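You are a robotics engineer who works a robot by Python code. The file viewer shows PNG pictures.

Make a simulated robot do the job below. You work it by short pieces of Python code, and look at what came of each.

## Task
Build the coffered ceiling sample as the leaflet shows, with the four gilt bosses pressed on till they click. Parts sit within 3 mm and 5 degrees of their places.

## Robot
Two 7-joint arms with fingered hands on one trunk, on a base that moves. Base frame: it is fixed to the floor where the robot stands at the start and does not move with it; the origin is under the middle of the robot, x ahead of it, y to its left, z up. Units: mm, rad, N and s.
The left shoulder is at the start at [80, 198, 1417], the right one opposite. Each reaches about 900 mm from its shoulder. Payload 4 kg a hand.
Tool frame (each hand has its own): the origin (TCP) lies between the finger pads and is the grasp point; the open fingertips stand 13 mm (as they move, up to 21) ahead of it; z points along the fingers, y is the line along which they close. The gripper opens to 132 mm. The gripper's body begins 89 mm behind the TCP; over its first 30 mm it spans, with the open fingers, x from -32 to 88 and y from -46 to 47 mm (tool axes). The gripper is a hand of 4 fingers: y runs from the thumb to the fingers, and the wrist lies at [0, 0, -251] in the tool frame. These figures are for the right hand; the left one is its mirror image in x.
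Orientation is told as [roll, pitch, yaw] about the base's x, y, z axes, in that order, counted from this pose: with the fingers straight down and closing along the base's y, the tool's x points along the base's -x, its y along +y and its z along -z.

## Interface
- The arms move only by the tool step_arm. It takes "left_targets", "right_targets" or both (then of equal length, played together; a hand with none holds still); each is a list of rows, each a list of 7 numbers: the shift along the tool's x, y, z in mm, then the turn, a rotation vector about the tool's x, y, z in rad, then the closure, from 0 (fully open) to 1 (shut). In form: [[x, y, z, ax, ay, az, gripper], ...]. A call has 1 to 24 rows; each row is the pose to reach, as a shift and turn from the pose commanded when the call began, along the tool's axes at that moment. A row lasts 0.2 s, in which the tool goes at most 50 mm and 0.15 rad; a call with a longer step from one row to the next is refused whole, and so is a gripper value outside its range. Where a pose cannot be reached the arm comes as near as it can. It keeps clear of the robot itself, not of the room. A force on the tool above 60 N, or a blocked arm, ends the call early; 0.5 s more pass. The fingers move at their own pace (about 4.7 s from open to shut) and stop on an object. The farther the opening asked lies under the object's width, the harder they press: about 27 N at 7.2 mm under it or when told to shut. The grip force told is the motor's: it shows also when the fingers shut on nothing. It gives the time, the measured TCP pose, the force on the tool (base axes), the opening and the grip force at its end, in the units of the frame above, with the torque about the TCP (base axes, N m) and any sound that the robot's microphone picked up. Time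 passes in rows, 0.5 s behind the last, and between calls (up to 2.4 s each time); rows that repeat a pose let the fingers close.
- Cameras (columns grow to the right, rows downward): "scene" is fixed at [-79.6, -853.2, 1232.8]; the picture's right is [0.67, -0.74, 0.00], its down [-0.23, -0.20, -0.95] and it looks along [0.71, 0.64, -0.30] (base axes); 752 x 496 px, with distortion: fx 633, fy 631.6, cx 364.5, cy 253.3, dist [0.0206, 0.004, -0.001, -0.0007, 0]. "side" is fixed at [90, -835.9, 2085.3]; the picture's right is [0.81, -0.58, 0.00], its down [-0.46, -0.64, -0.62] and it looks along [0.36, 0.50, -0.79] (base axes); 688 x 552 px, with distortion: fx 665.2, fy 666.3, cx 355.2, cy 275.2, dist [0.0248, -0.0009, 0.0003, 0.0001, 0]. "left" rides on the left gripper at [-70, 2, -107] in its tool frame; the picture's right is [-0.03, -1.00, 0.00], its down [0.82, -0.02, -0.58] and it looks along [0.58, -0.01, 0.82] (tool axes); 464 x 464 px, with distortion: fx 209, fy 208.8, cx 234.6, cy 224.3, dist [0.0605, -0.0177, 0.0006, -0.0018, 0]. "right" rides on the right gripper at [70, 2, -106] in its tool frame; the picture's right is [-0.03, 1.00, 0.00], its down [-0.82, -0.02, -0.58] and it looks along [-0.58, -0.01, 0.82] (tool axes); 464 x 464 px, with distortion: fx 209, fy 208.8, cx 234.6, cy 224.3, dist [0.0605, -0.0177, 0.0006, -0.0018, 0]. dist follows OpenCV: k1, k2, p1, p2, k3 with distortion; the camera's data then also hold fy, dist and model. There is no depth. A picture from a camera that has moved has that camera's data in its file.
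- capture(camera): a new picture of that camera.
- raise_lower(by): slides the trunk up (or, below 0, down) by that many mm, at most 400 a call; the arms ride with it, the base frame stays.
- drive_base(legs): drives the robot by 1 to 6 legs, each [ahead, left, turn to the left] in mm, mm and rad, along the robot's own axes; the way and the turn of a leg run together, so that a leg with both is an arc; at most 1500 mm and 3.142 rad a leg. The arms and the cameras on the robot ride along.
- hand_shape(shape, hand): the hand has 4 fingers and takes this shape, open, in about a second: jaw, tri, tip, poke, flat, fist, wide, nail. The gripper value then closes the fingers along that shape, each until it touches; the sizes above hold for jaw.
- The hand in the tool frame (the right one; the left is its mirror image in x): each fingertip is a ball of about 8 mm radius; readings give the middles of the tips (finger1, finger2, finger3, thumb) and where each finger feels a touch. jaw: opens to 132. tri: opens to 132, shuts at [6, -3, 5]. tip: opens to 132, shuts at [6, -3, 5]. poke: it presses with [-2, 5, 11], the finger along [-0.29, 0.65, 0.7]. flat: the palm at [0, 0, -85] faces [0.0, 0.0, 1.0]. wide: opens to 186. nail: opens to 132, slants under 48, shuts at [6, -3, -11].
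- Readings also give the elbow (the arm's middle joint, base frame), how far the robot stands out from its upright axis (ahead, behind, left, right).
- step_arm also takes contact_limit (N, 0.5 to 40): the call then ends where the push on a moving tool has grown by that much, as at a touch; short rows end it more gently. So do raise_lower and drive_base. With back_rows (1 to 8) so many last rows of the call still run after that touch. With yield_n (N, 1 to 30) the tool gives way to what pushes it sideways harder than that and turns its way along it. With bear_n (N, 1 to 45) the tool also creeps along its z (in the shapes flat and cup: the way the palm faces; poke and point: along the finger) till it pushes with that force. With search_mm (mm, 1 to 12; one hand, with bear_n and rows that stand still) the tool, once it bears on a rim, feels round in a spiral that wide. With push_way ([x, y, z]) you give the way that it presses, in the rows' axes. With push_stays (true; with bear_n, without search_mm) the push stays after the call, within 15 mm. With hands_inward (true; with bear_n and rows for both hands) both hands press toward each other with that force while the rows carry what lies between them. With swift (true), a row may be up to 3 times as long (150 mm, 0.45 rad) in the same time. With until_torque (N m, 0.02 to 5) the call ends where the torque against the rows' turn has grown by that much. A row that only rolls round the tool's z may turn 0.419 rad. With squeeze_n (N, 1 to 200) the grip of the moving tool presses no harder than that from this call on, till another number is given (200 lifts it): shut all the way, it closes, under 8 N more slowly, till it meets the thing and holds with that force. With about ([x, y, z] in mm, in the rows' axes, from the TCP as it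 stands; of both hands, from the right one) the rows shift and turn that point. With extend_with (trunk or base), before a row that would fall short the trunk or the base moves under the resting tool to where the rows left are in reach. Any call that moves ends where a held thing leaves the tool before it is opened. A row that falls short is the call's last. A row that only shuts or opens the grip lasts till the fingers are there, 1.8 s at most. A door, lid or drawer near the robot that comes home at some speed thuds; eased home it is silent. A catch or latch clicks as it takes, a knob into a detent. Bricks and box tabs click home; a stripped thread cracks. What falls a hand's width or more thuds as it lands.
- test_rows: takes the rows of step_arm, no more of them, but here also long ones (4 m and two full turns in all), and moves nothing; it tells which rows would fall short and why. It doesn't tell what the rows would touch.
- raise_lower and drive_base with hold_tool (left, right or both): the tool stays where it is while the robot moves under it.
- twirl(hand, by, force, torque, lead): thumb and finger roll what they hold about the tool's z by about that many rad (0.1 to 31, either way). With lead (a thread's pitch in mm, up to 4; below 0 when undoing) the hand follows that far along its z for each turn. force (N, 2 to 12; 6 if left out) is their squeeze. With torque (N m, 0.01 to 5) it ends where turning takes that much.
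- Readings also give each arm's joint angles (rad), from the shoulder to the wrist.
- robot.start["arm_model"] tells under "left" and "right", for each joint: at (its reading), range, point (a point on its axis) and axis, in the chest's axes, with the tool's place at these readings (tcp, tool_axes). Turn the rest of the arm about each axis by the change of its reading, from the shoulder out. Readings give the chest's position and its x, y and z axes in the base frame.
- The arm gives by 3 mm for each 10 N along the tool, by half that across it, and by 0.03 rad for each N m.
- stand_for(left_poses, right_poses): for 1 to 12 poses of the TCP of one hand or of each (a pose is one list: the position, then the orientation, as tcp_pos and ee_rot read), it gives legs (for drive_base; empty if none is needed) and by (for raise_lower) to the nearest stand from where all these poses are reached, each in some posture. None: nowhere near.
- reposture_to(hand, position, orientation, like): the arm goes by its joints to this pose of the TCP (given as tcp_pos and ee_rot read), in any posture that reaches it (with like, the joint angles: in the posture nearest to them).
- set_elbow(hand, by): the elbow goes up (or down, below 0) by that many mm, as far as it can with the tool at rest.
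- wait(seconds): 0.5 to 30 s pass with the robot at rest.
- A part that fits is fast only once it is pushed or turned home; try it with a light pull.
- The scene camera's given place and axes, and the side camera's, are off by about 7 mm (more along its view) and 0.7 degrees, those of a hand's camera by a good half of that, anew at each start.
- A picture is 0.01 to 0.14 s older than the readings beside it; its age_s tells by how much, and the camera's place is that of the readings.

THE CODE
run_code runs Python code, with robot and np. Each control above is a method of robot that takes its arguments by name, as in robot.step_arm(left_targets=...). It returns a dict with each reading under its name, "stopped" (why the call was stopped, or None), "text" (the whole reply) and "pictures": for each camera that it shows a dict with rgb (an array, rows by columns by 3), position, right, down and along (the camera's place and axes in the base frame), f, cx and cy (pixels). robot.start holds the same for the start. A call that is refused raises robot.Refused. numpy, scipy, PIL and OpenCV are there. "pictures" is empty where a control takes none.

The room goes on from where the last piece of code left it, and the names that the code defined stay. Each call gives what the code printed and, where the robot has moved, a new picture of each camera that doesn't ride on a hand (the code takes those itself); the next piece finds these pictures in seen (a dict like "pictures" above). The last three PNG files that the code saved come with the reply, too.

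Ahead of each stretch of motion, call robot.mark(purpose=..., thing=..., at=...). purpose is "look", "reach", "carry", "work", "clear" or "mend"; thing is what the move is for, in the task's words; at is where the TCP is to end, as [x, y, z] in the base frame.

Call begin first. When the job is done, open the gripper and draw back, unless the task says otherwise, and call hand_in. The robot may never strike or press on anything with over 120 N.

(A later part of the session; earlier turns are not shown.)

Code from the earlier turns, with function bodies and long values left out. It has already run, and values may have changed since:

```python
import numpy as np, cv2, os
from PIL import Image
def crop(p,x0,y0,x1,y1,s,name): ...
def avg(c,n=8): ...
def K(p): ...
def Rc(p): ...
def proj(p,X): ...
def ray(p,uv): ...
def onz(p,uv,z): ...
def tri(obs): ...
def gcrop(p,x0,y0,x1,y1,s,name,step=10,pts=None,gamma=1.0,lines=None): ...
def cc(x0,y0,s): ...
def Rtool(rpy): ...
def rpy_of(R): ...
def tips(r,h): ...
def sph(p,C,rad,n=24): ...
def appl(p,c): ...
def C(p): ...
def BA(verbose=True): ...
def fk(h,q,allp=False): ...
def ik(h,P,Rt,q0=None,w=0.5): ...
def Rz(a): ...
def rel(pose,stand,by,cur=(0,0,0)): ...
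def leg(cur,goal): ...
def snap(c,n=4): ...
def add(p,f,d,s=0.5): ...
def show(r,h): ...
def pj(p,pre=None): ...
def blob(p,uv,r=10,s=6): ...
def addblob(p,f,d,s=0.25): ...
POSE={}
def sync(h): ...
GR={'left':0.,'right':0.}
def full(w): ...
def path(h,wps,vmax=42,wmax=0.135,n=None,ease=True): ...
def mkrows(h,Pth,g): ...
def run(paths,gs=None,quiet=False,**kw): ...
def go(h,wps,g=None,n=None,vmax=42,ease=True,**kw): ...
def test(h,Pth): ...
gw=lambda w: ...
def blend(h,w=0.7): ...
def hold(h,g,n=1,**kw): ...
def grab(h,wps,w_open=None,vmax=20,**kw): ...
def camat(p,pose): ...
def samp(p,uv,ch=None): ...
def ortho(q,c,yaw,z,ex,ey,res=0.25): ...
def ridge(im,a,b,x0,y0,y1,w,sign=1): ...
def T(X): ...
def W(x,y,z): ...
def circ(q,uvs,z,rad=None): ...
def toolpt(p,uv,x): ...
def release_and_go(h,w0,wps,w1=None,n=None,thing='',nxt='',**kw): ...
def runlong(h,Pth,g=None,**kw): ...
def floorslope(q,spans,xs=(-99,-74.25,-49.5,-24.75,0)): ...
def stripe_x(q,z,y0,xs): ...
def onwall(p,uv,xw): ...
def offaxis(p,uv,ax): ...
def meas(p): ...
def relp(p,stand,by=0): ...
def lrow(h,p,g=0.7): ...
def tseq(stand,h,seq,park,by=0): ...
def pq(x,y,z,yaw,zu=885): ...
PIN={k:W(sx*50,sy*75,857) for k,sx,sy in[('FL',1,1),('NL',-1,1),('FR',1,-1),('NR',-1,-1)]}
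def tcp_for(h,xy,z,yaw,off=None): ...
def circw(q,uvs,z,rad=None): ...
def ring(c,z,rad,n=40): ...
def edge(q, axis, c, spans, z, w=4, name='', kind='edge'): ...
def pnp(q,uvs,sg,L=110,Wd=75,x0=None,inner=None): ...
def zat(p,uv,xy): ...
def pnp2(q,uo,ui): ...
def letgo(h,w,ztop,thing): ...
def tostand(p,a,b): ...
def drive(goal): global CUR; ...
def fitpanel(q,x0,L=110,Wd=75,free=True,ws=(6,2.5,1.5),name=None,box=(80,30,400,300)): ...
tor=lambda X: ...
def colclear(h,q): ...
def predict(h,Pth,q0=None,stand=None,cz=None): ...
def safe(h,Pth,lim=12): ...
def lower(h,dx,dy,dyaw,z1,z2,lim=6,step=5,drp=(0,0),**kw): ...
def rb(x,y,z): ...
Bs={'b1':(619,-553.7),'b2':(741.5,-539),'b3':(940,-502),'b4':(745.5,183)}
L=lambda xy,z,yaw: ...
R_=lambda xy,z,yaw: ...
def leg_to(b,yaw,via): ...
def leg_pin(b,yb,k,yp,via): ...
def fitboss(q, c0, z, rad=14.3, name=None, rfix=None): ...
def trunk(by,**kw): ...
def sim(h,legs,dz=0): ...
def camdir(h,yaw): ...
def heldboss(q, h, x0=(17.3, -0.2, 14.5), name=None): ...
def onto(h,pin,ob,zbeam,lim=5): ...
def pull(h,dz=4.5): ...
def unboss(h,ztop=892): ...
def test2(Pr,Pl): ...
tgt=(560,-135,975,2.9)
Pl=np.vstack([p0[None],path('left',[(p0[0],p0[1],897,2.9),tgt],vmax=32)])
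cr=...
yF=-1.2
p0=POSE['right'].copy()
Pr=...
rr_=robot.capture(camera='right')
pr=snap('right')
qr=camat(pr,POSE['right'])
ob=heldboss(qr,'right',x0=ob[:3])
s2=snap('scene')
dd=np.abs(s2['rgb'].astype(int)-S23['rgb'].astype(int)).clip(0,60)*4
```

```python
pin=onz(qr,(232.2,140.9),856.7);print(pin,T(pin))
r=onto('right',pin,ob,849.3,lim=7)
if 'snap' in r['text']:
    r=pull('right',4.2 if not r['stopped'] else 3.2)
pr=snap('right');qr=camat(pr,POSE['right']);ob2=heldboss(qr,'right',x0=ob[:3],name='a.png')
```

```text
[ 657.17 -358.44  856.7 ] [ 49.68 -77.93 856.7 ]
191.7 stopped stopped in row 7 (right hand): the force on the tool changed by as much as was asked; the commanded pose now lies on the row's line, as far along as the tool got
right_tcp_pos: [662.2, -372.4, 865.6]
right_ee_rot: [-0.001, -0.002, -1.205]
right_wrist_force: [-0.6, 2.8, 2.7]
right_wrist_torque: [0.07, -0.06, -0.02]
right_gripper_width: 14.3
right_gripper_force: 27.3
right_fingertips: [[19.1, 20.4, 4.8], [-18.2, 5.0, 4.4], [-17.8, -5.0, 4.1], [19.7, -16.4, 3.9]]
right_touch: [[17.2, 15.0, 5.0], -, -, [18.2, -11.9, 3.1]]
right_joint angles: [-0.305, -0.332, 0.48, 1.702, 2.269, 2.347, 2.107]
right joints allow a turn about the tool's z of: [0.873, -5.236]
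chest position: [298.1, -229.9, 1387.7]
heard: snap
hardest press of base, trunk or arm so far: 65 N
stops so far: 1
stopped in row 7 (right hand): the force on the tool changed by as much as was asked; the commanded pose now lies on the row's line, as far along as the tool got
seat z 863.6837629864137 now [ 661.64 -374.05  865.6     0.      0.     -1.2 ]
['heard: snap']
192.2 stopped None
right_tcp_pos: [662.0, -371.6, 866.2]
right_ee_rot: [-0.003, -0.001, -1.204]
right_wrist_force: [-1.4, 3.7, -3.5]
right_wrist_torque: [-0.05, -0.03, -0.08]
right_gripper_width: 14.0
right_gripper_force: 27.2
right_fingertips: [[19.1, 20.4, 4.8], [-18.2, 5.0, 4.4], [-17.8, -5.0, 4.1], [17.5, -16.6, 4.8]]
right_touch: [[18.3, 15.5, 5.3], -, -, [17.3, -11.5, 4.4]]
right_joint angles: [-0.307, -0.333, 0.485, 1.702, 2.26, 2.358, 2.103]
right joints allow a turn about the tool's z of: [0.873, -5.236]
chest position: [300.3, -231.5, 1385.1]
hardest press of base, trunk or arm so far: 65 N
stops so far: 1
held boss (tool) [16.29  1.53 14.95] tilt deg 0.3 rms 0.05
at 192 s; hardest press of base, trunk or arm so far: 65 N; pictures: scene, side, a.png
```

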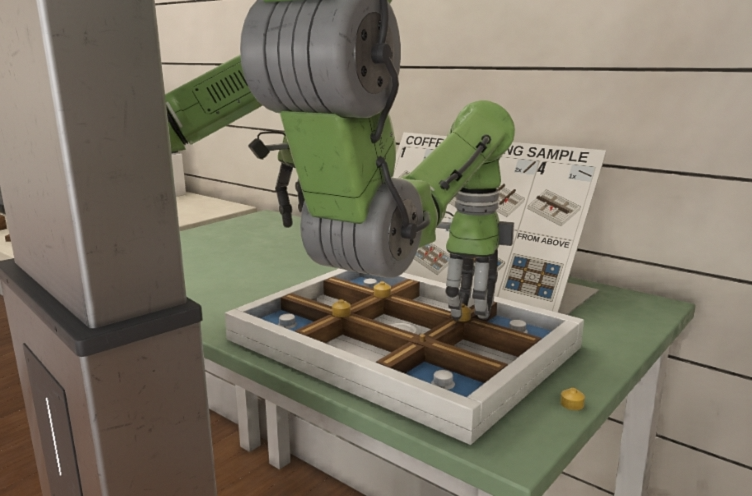

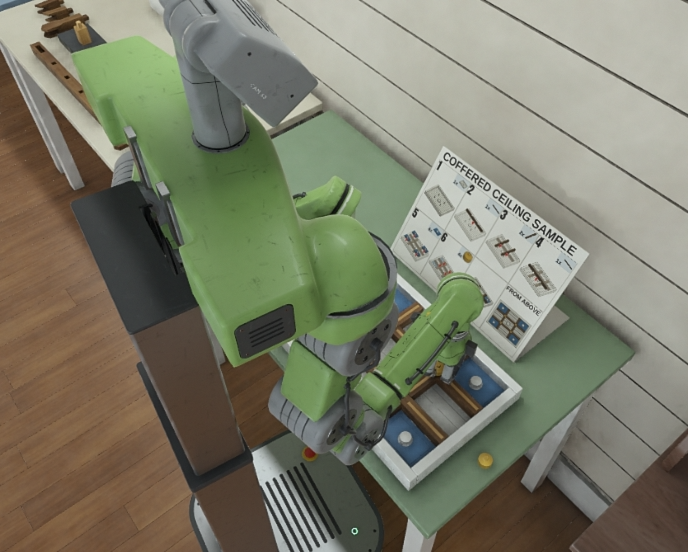

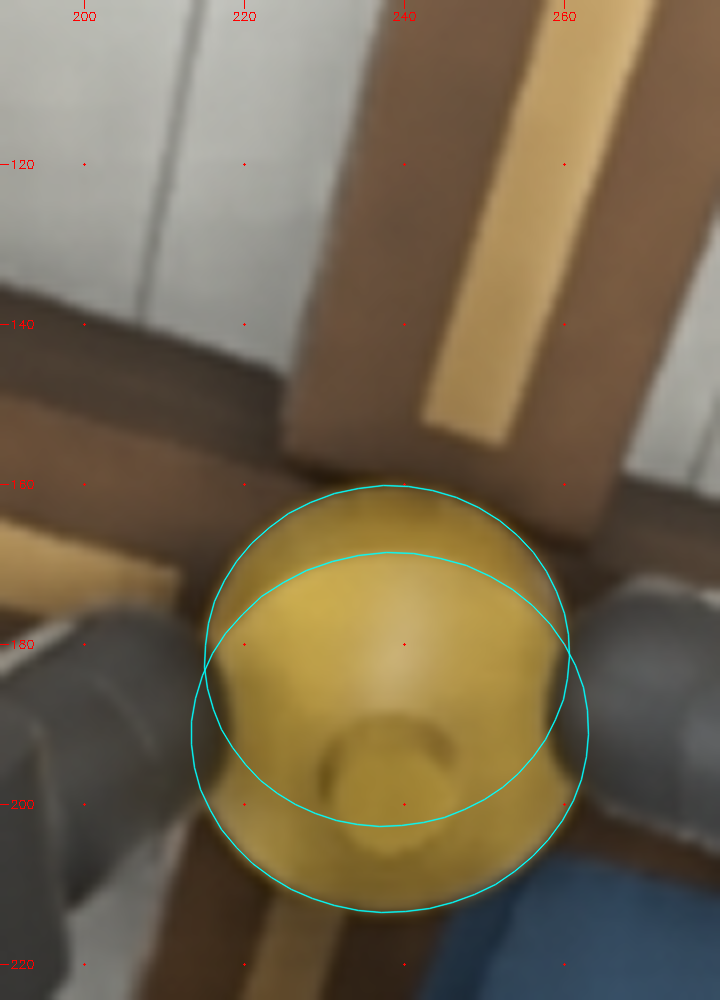

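```python
r=unboss('right')
pb=snap('right');qb=camat(pb,POSE['right']);gcrop(qb,0,0,464,464,2,'c.png',40)
for y1 in (-1.6,-1.85):
  for via,via2 in (((635,-520),(610,-480)),((665,-490),(650,-480)),((675,-490),(665,-480))):
    print(y1,via,via2)
    sim('right',[[(*via,888,y1+0.1),R_(Bs['b1'],860,y1)],[R_(Bs['b1'],818,y1)],[R_(Bs['b1'],850,y1),(*via2,880,y1),(590,-410,881,y1),R_(PIN['NR'],878,y1)]])
s2=snap('scene');gcrop(s2,320,260,500,360,8,'b.png',20)
```

```text
194.9 stopped None
right_tcp_pos: [661.4, -373.5, 892.0]
right_ee_rot: [-0.001, -0.003, -1.204]
right_wrist_force: [0.6, -0.3, -0.6]
right_wrist_torque: [0.04, 0.0, -0.01]
right_gripper_width: 42.1
right_gripper_force: 0.0
right_fingertips: [[17.7, 29.3, 6.1], [-18.2, 29.6, 4.5], [-18.7, -28.9, 5.1], [18.2, -28.8, 5.0]]
right_joint angles: [-0.307, -0.363, 0.567, 1.714, 2.169, 2.478, 2.012]
right joints allow a turn about the tool's z of: [1.047, -5.236]
chest position: [299.6, -230.5, 1387.1]
hardest press of base, trunk or arm so far: 65 N
stops so far: 1
-1.6 (635, -520) (610, -480)
right [(7, 36, 1.71, 2.48), (3, 51, 1.66, 2.26), (7, 27, 1.69, 2.4)] [-0.38 -0.63  0.43  2.04  2.27  2.35  2.58]
-1.6 (665, -490) (650, -480)
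right [(7, 49, 1.69, 2.48), (3, 52, 1.66, 2.26), (8, 42, 1.69, 2.42)] [-0.38 -0.62  0.43  2.05  2.27  2.35  2.58]
-1.6 (675, -490) (665, -480)
right [(7, 50, 1.66, 2.48), (3, 52, 1.66, 2.26), (8, 45, 1.69, 2.42)] [-0.38 -0.62  0.43  2.05  2.27  2.35  2.58]
-1.85 (635, -520) (610, -480)
right [(7, 40, 1.72, 2.48), (3, 52, 1.69, 2.27), (8, 29, 1.72, 2.41)] [-0.39 -0.61  0.39  2.08  2.26  2.36  2.83]
-1.85 (665, -490) (650, -480)
right [(8, 51, 1.71, 2.48), (3, 53, 1.7, 2.27), (8, 45, 1.73, 2.43)] [-0.39 -0.61  0.39  2.08  2.26  2.36  2.83]
-1.85 (675, -490) (665, -480)
right [(8, 51, 1.69, 2.48), (3, 53, 1.7, 2.27), (9, 47, 1.72, 2.44)] [-0.39 -0.61  0.38  2.08  2.26  2.36  2.83]
at 195 s; hardest press of base, trunk or arm so far: 65 N; pictures: scene, side, c.png, b.png
```

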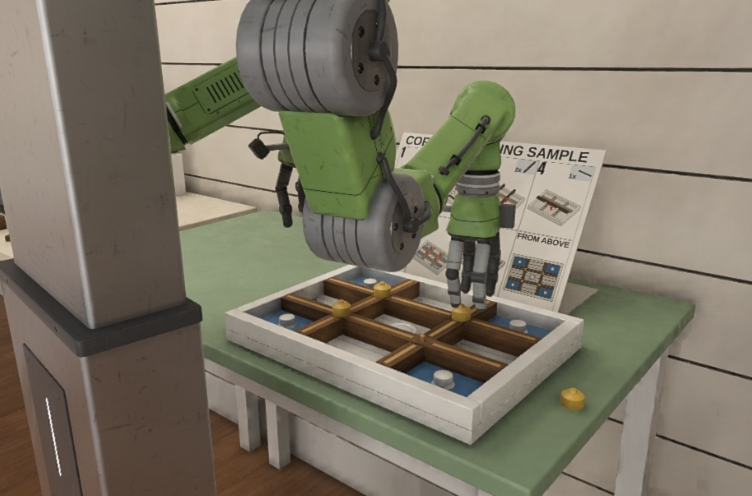

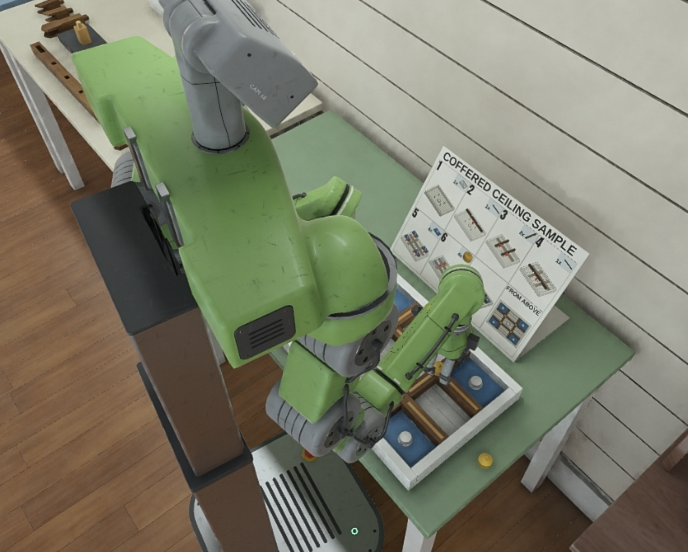

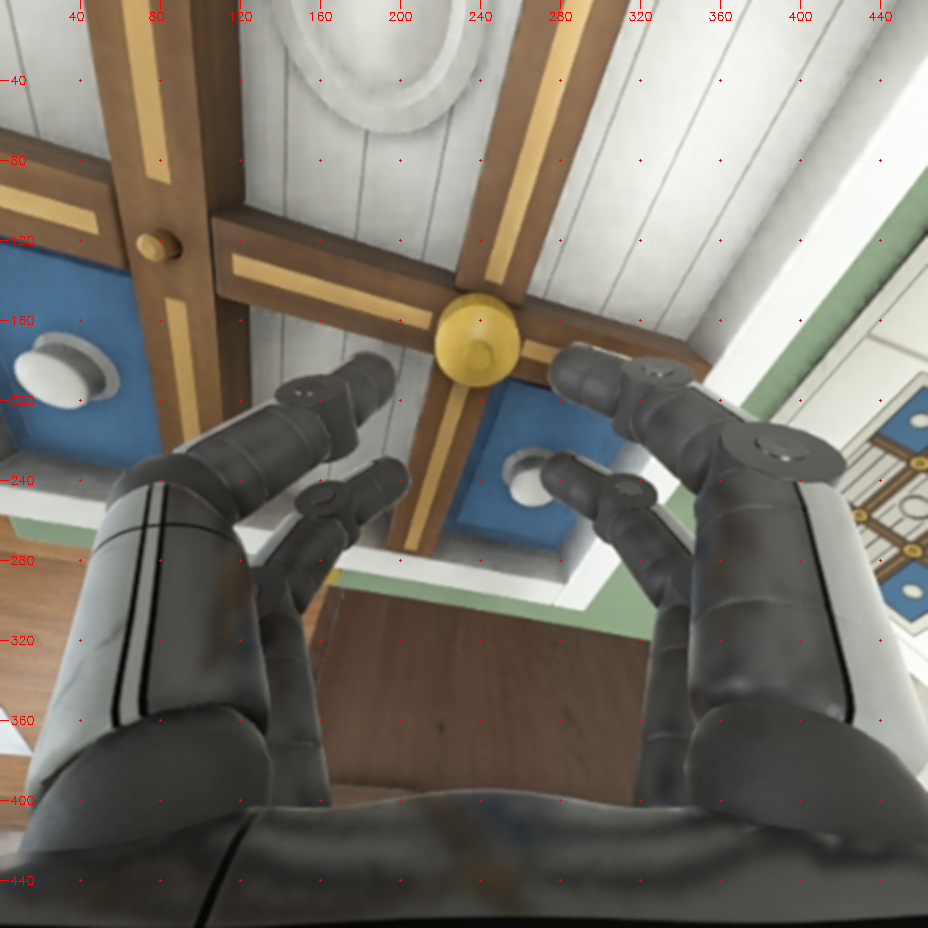

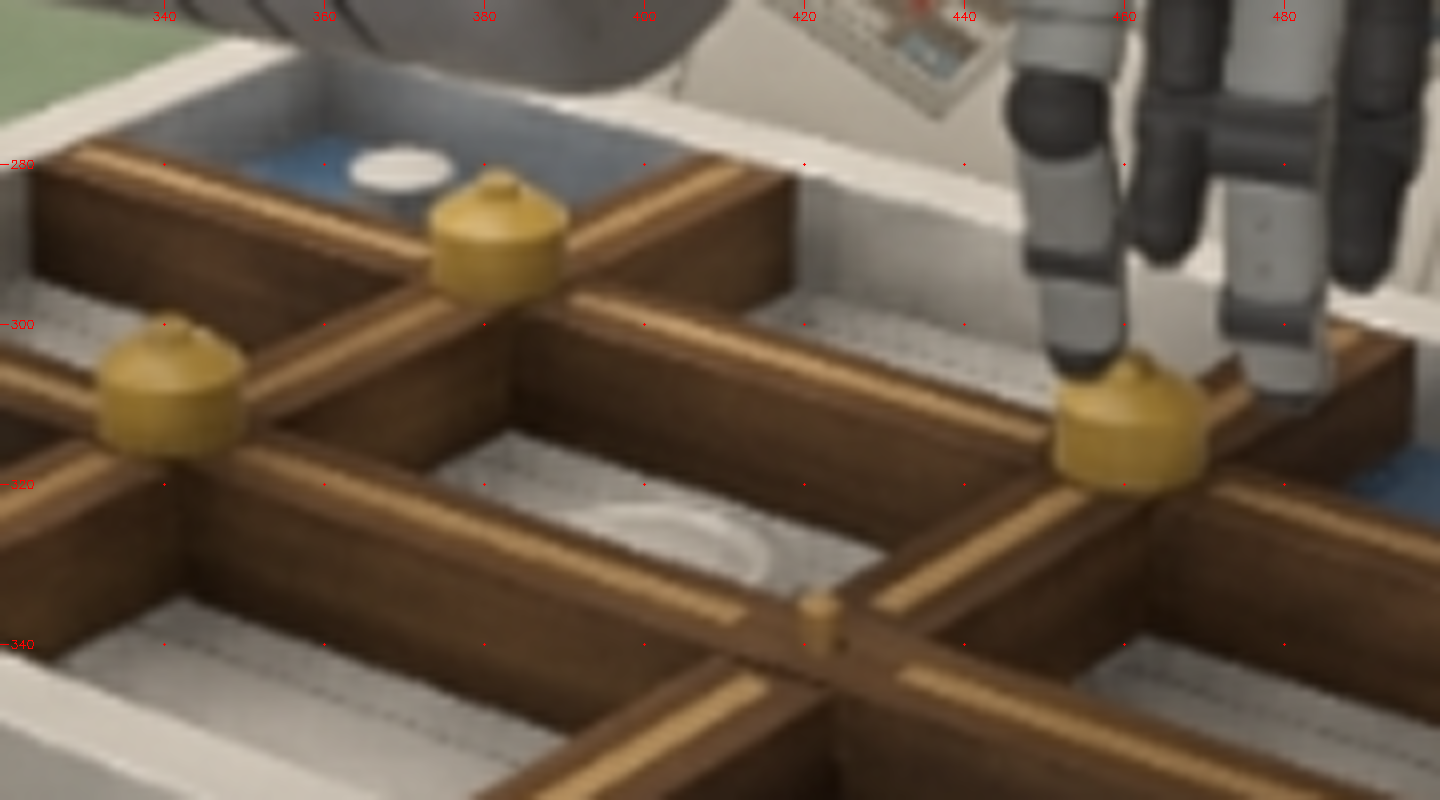

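```python
y1=-1.45
robot.mark(purpose='reach',thing='gilt boss',at=[float(v) for v in R_(Bs['b1'],817.5,y1)[:3]])
Pr=path('right',[(645,-515,886,-1.38),R_(Bs['b1'],855,y1)],vmax=36);print(np.round(Pr,1))
if safe('right',Pr,20):
    r=run({'right':Pr})
    pr=snap('right');qr=camat(pr,POSE['right']);cr=fitboss(qr,Bs['b1'],816.5,14,name='b.png')
    if not r['stopped'] and np.hypot(*(cr[:2]-Bs['b1']))<5 and abs(cr[2]-13.97)<0.25:
        dz=-(cr[2]/13.98-1)*-145
        g_=tcp_for('right',cr,817.9+np.clip(dz,-0.7,1.5),y1,np.array([18.7,0,0]));print(g_,dz)
        Pr=path('right',[g_],vmax=16);Pr=np.vstack([Pr,Pr[-1:],Pr[-1:]])
        r=run({'right':Pr},{'right':[GR['right']]*(len(Pr)-2)+[1,1]})
        pr=snap('right');qr=camat(pr,POSE['right']);ob=heldboss(qr,'right',name='a.png')
```

```text
[[ 661.2 -391.7  891.9    0.     0.    -1.2]
 [ 658.8 -427.   891.3    0.     0.    -1.3]
 [ 654.7 -462.1  890.     0.     0.    -1.3]
 [ 648.7 -496.9  887.7    0.     0.    -1.4]
 [ 640.7 -530.8  882.2    0.     0.    -1.4]
 [ 628.4 -559.2  865.4    0.     0.    -1.4]
 [ 621.2 -571.6  855.     0.     0.    -1.4]]
7 every row is in reach
column clearance 39.0 50.0
196.7 stopped None
right_tcp_pos: [620.9, -571.8, 855.2]
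right_ee_rot: [0.005, 0.003, -1.446]
right_wrist_force: [0.4, 0.3, -0.8]
right_wrist_torque: [-0.01, 0.04, -0.01]
right_gripper_width: 42.1
right_gripper_force: 0.2
right_fingertips: [[17.7, 29.3, 6.1], [-18.2, 29.6, 4.5], [-18.7, -28.9, 5.1], [18.2, -28.8, 5.0]]
right_joint angles: [0.38, -0.387, 0.49, 1.709, 2.318, 2.281, 1.709]
right joints allow a turn about the tool's z of: [1.222, -4.887]
chest position: [298.6, -232.2, 1386.6]
hardest press of base, trunk or arm so far: 65 N
stops so far: 1
boss [ 618.38 -554.71   13.96] rms 0.05
(np.float64(620.6310040567397), np.float64(-573.2753358109828), np.float64(817.6823136026558), -1.45) -0.21768639734416173
200.2 stopped None
right_tcp_pos: [619.6, -572.1, 818.4]
right_ee_rot: [0.002, -0.001, -1.445]
right_wrist_force: [0.0, 0.0, -0.2]
right_mean force: [-0.28, -0.11, 0.01]
right_wrist_torque: [0.0, 0.0, 0.02]
right_gripper_width: 15.9
right_gripper_force: 27.1
right_fingertips: [[17.5, 19.4, 4.4], [-17.5, 4.6, 4.8], [-18.0, -3.6, 3.6], [17.7, -18.1, 4.0]]
right_touch: [[18.6, 14.1, 4.1], -, -, [17.6, -14.1, 4.6]]
right_joint angles: [0.382, -0.346, 0.391, 1.662, 2.421, 2.11, 1.812]
right joints allow a turn about the tool's z of: [1.222, -4.887]
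chest position: [298.6, -232.1, 1386.6]
hardest press of base, trunk or arm so far: 65 N
stops so far: 1
held boss (tool) [17.63  0.36 13.4 ] tilt deg 0.4 rms 0.05
at 200 s; hardest press of base, trunk or arm so far: 65 N; pictures: scene, side, b.png, a.png
```

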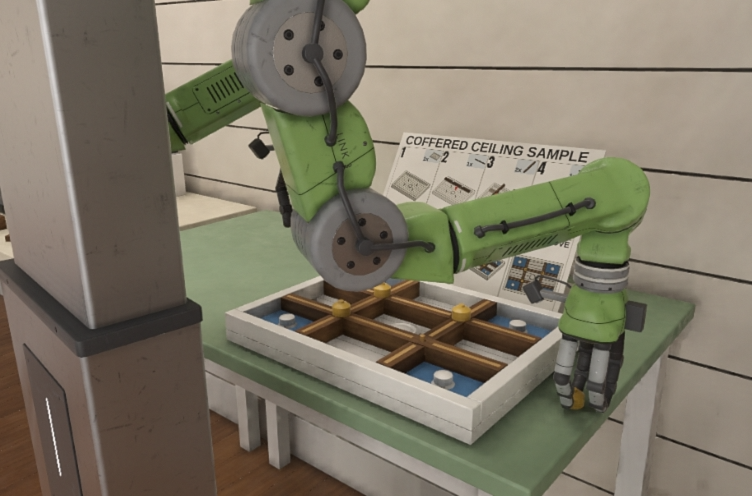

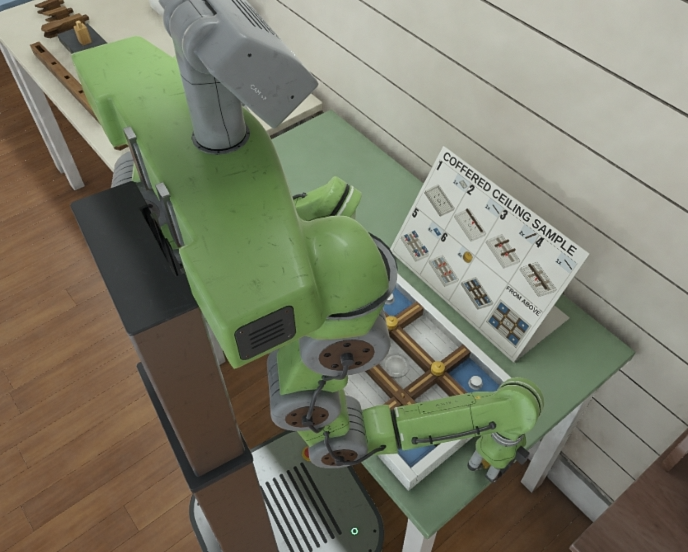

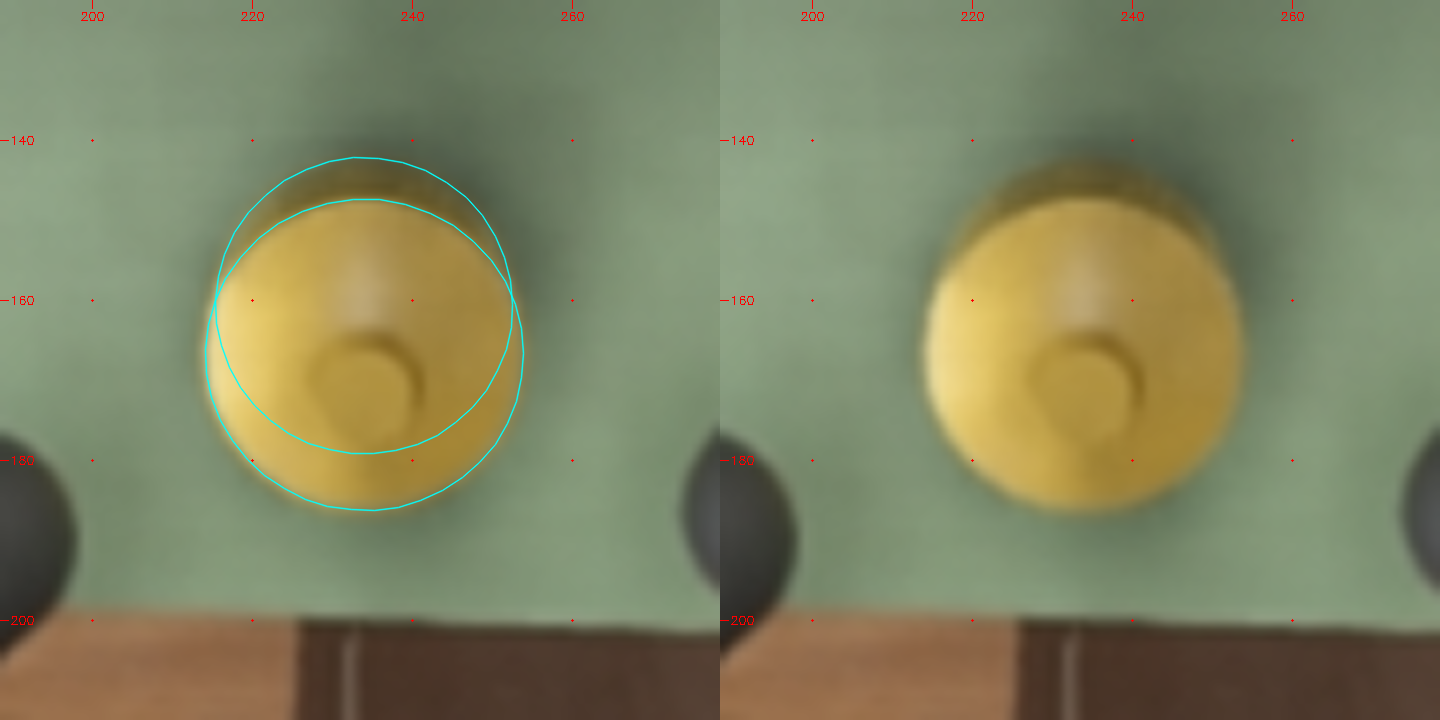

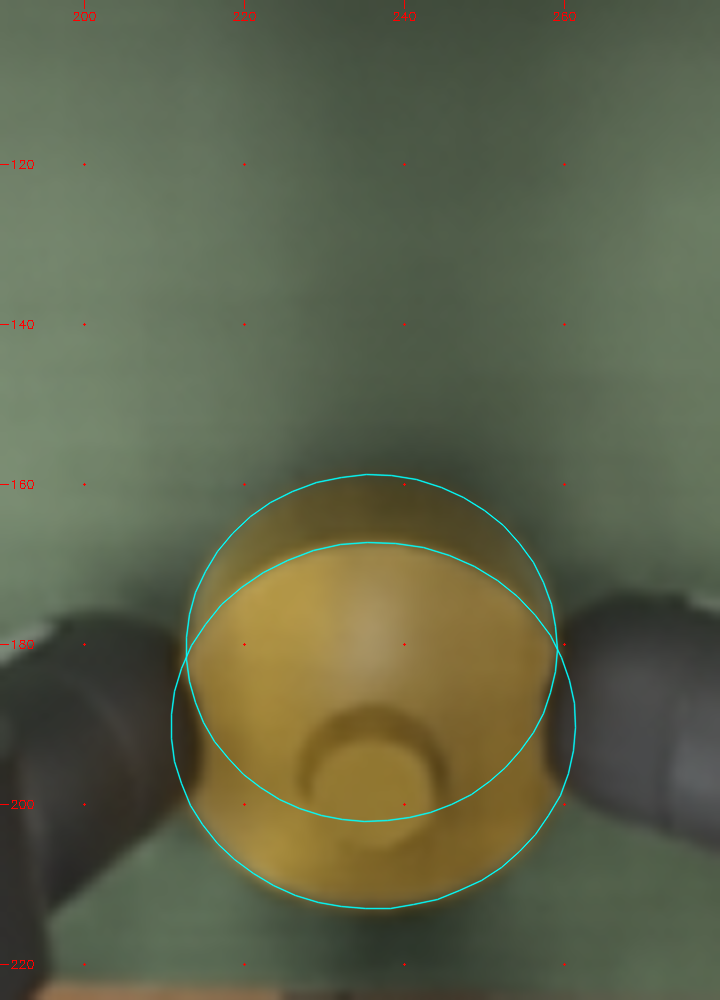

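```python
yF=-1.0;p0=POSE['right'].copy()
robot.mark(purpose='carry',thing='gilt boss',at=[float(v) for v in R_(PIN['NR'],863,yF)[:3]])
Pr=path('right',[(p0[0],p0[1],846,y1),(628,-550,879,y1),(632,-480,885,-1.35),R_(PIN['NR'][:2]+[0,-1.5]-23*camdir('right',yF),881,yF)],vmax=32)
print(np.round(Pr,2))
if safe('right',Pr,22):
    r=run({'right':Pr})
    pr=snap('right');print(pr['id']);qr=camat(pr,POSE['right'])
    gcrop(qr,0,0,464,464,2,'a.png',40,lines=[proj(qr,ring(PIN['NR'],z,4)) for z in (849.5,857.5)])
    ob=heldboss(qr,'right',x0=ob[:3],name='b.png')
    uvp=proj(qr,np.array([PIN['NR']]))[0].round().astype(int);gcrop(qr,uvp[0]-20,uvp[1]-20,uvp[0]+20,uvp[1]+20,20,'c.png',10)
    edge(qr,'x',-50,[-50,-40,-30,-20],849.5,7,'B stripe','ridge')
    edge(qr,'y',-75,[-125,-110,-95,-80],849.5,7,'C stripe','ridge')
    edge(qr,'x',50,[-50,-40,-30,-20],849.5,7,'A stripe','ridge')
```

```text
[[ 620.63 -573.28  832.84    0.      0.     -1.45]
 [ 622.85 -567.99  861.97    0.      0.     -1.45]
 [ 628.53 -545.65  879.96    0.      0.     -1.45]
 [ 630.88 -515.65  883.58    0.      0.     -1.41]
 [ 631.97 -485.39  884.96    0.      0.     -1.36]
 [ 626.59 -455.84  884.82    0.      0.     -1.28]
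 [ 610.68 -430.13  883.95    0.      0.     -1.18]
 [ 590.47 -407.62  882.22    0.      0.     -1.06]
 [ 579.64 -397.08  881.      0.      0.     -1.  ]]
9 every row is in reach
column clearance 33.0 65.0
202.5 stopped None
right_tcp_pos: [580.0, -396.4, 880.8]
right_ee_rot: [-0.004, -0.001, -1.0]
right_wrist_force: [0.2, -0.3, 0.1]
right_wrist_torque: [-0.01, -0.02, 0.0]
right_gripper_width: 15.9
right_gripper_force: 26.9
right_fingertips: [[17.5, 19.4, 4.4], [-17.5, 4.6, 4.8], [-18.0, -3.6, 3.6], [17.7, -18.1, 4.0]]
right_touch: [[18.2, 13.9, 3.8], -, -, [17.8, -13.0, 3.9]]
right_joint angles: [-0.281, -0.607, 0.499, 1.969, 2.248, 2.374, 1.861]
right joints allow a turn about the tool's z of: [1.222, -5.061]
chest position: [298.2, -231.8, 1386.6]
hardest press of base, trunk or arm so far: 65 N
stops so far: 1
R35
held boss (tool) [17.74  0.33 13.47] tilt deg 1.0 rms 0.05
B stripe x [-49.25 -49.25 -49.25 -49.25] mean -49.25 yaw 0.0
C stripe y [-77.3  -77.35 -77.35 -77.35] mean -77.34 yaw -1.0
A stripe x [52.25 52.3  52.45 52.45] mean 52.36 yaw -7.5
at 202 s; hardest press of base, trunk or arm so far: 65 N; pictures: scene, side, a.png, b.png, c.png
```

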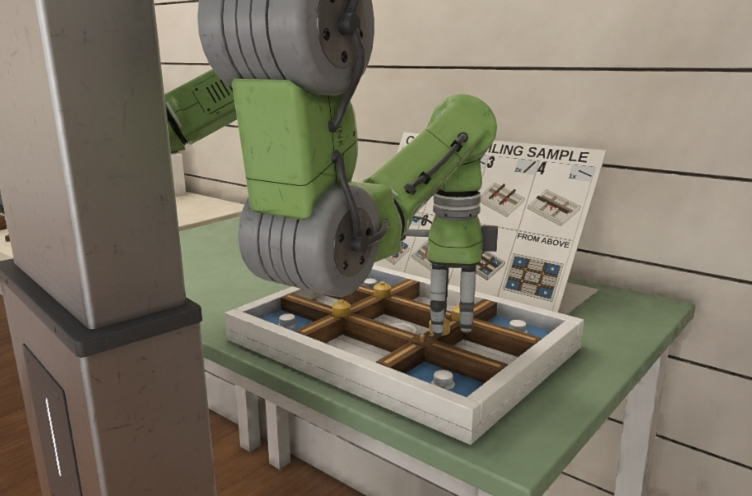

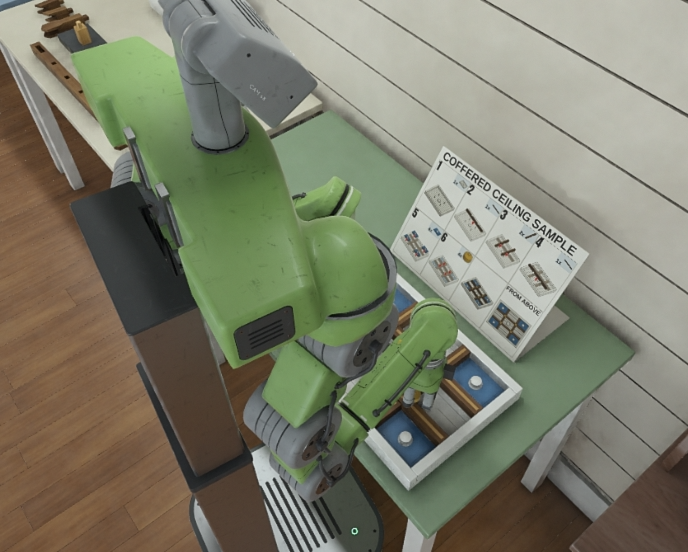

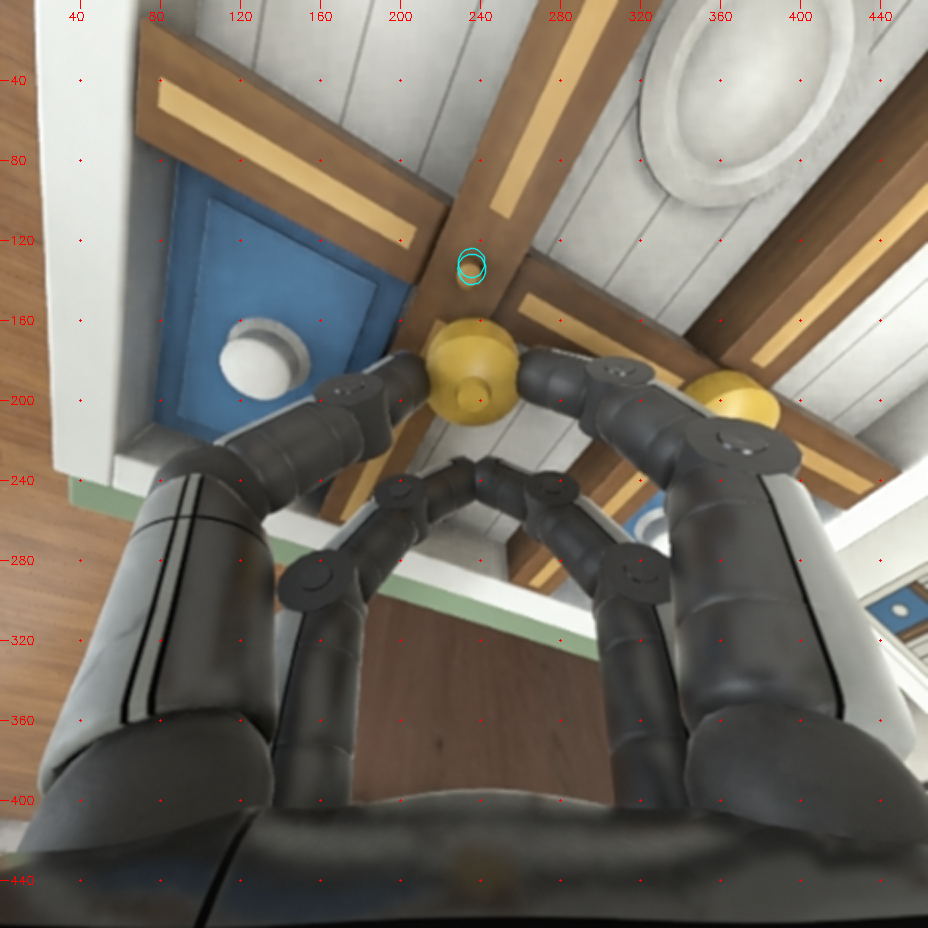

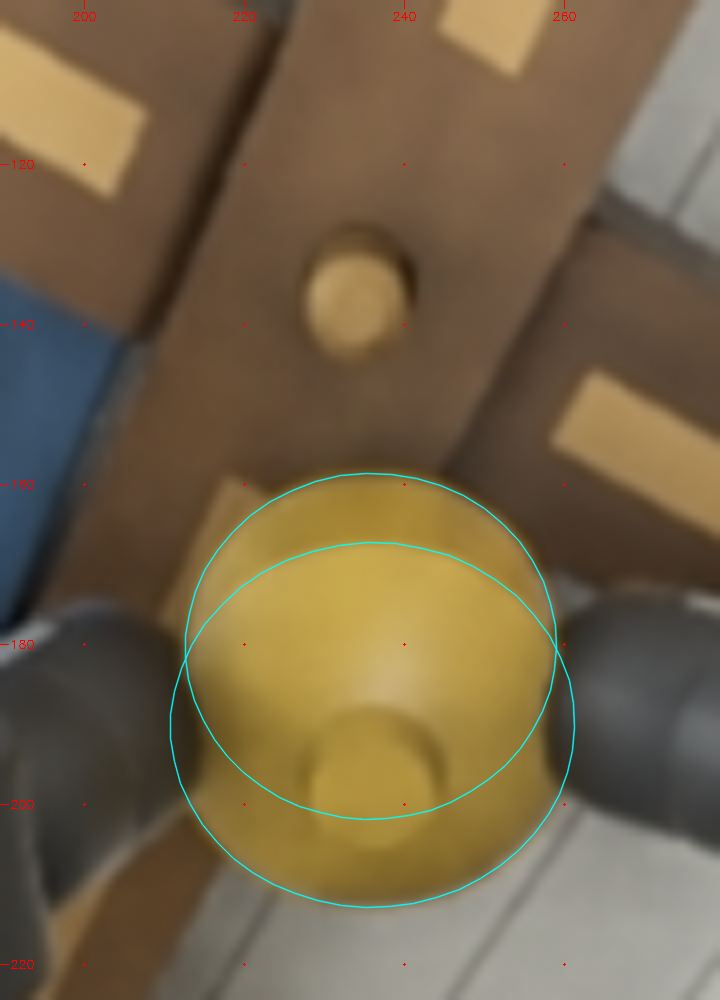

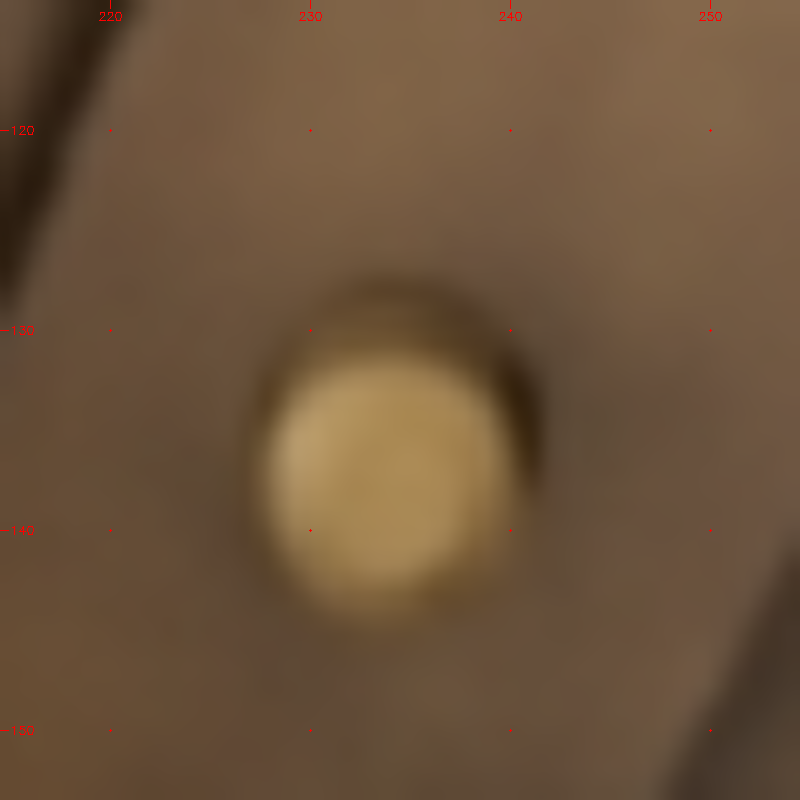

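```python
pin=onz(qr,(234.2,137.8),858);print(pin,T(pin))
r=onto('right',pin,ob,850.5,lim=7)
if 'snap' in r['text']:
    r=pull('right',4.2 if not r['stopped'] else 3.5)
pr=snap('right');qr=camat(pr,POSE['right']);ob2=heldboss(qr,'right',x0=ob[:3],name='a.png')
```

```text
[ 557.77 -362.97  858.  ] [-49.82 -76.9  858.  ]
204.9 stopped None
right_tcp_pos: [566.7, -377.2, 863.6]
right_ee_rot: [-0.002, 0.001, -1.0]
right_wrist_force: [-1.3, -1.9, 6.7]
right_wrist_torque: [0.05, 0.09, 0.0]
right_gripper_width: 16.0
right_gripper_force: 26.9
right_fingertips: [[18.1, 18.5, 4.0], [-17.5, 4.6, 4.8], [-18.0, -3.6, 3.6], [17.7, -18.1, 4.0]]
right_touch: [[18.0, 13.8, 4.1], -, -, [17.7, -14.7, 3.3]]
right_joint angles: [-0.374, -0.595, 0.424, 1.984, 2.311, 2.286, 2.012]
right joints allow a turn about the tool's z of: [1.047, -5.236]
chest position: [298.0, -231.0, 1386.9]
heard: snap
hardest press of base, trunk or arm so far: 65 N
stops so far: 1
seat z 863.972041039728 now [ 567.08 -378.07  861.97    0.      0.     -1.  ]
['heard: snap']
205.5 stopped None
right_tcp_pos: [566.1, -377.4, 864.5]
right_ee_rot: [-0.006, 0.003, -1.0]
right_wrist_force: [-1.8, 0.0, -1.7]
right_wrist_torque: [-0.01, 0.01, 0.05]
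right_gripper_width: 15.9
right_gripper_force: 26.9
right_fingertips: [[18.4, 18.9, 3.7], [-17.5, 4.6, 4.8], [-18.0, -3.6, 3.6], [17.7, -18.1, 4.0]]
right_touch: [[17.6, 14.2, 3.9], -, -, [18.5, -13.5, 3.5]]
right_joint angles: [-0.377, -0.599, 0.429, 1.986, 2.302, 2.297, 2.011]
right joints allow a turn about the tool's z of: [1.047, -5.236]
chest position: [299.3, -231.4, 1386.0]
hardest press of base, trunk or arm so far: 65 N
stops so far: 1
held boss (tool) [17.72  0.13 13.43] tilt deg 0.3 rms 0.05
at 205 s; hardest press of base, trunk or arm so far: 65 N; pictures: scene, side, a.png
```

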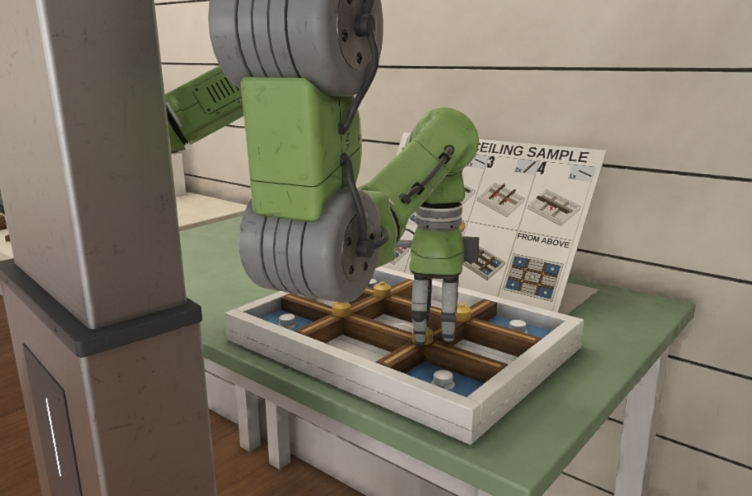

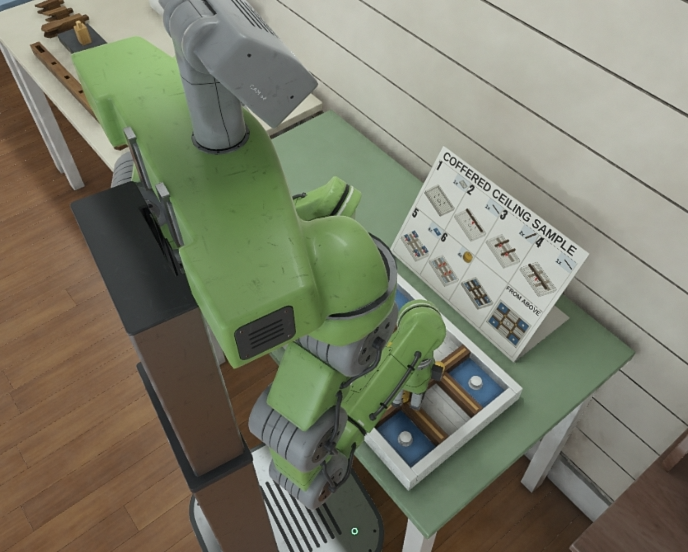

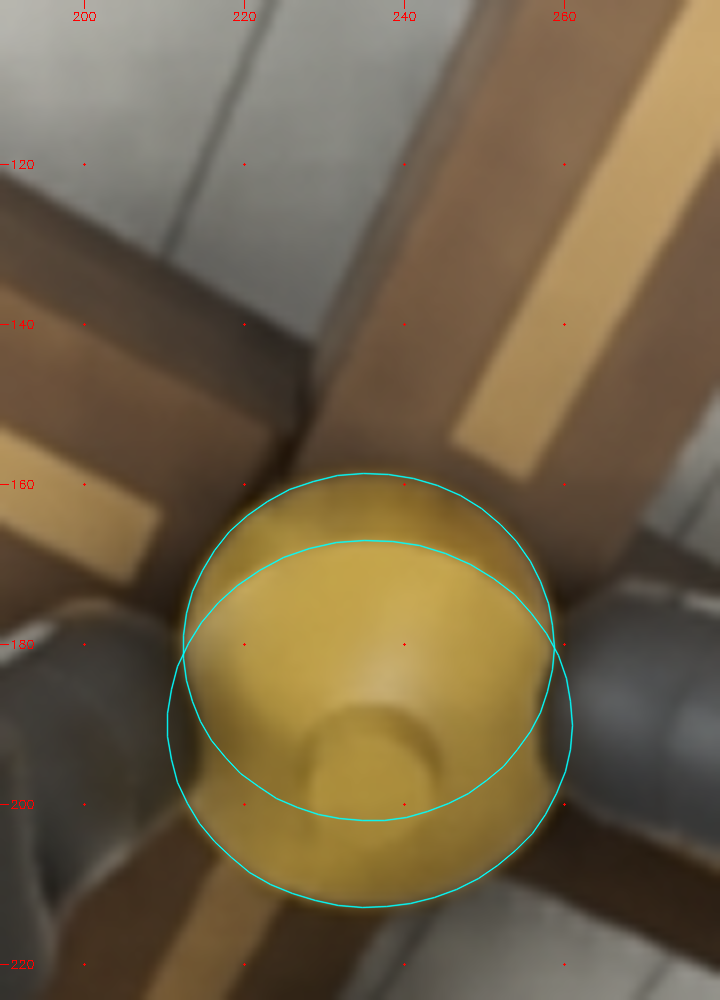

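```python
r=pull('right',1.8)
if r['right_wrist_force'][2]<-3.2:
    p0=POSE['right'].copy();tgt=(545,-385,975,-1.0)
    Pr=np.vstack([p0[None],path('right',[(p0[0],p0[1],899,-1.0),tgt],vmax=32)]);print(np.round(Pr,1))
    if safe('right',Pr,22):
        robot.mark(purpose='clear',thing='gilt boss',at=list(tgt[:3]))
        r=run({'right':Pr},{'right':[gw(36)]+[gw(60)]*(len(Pr)-1)})
        pr=snap('right',8);pl=snap('left',8);qr=camat(pr,POSE['right']);ql=camat(pl,POSE['left'])
        gcrop(qr,0,0,464,464,2,'a.png',40);gcrop(ql,0,0,464,464,2,'b.png',40)
        s2=snap('scene',8);gcrop(s2,210,240,600,450,4,'c.png',40)
```

```text
206.0 stopped None
right_tcp_pos: [567.4, -376.4, 865.0]
right_ee_rot: [-0.006, -0.002, -1.0]
right_wrist_force: [-1.0, 1.5, -7.3]
right_wrist_torque: [-0.12, -0.07, 0.03]
right_gripper_width: 15.7
right_gripper_force: 27.4
right_fingertips: [[18.5, 19.3, 5.2], [-17.5, 4.6, 4.8], [-18.0, -3.6, 3.6], [17.7, -18.1, 4.0]]
right_touch: [[18.2, 13.7, 4.6], -, -, [17.7, -14.9, 4.5]]
right_joint angles: [-0.38, -0.6, 0.431, 1.988, 2.299, 2.297, 2.012]
right joints allow a turn about the tool's z of: [1.047, -5.236]
chest position: [299.4, -231.4, 1386.1]
hardest press of base, trunk or arm so far: 65 N
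stops so far: 1
[[ 567.1 -378.1  868.     0.     0.    -1. ]
 [ 567.1 -378.1  881.8    0.     0.    -1. ]
 [ 566.4 -378.3  909.6    0.     0.    -1. ]
 [ 560.  -380.3  936.5    0.     0.    -1. ]
 [ 550.3 -383.3  962.3    0.     0.    -1. ]
 [ 545.  -385.   975.     0.     0.    -1. ]]
6 every row is in reach
column clearance 77.0 77.0
209.5 stopped None
right_tcp_pos: [544.7, -383.0, 975.4]
right_ee_rot: [-0.002, 0.002, -1.0]
right_wrist_force: [-0.4, -0.3, 0.2]
right_wrist_torque: [-0.02, -0.02, 0.0]
right_gripper_width: 60.2
right_gripper_force: 0.1
right_fingertips: [[18.4, 37.8, 5.5], [-17.9, 37.9, 5.4], [-18.2, -37.6, 6.3], [17.9, -38.8, 4.9]]
right_joint angles: [-0.374, -0.935, 0.953, 2.011, 1.944, 2.754, 1.649]
right joints allow a turn about the tool's z of: [1.396, -4.887]
chest position: [299.0, -231.5, 1390.0]
hardest press of base, trunk or arm so far: 65 N
stops so far: 1
at 210 s; hardest press of base, trunk or arm so far: 65 N; pictures: scene, side, a.png, b.png, c.png
```

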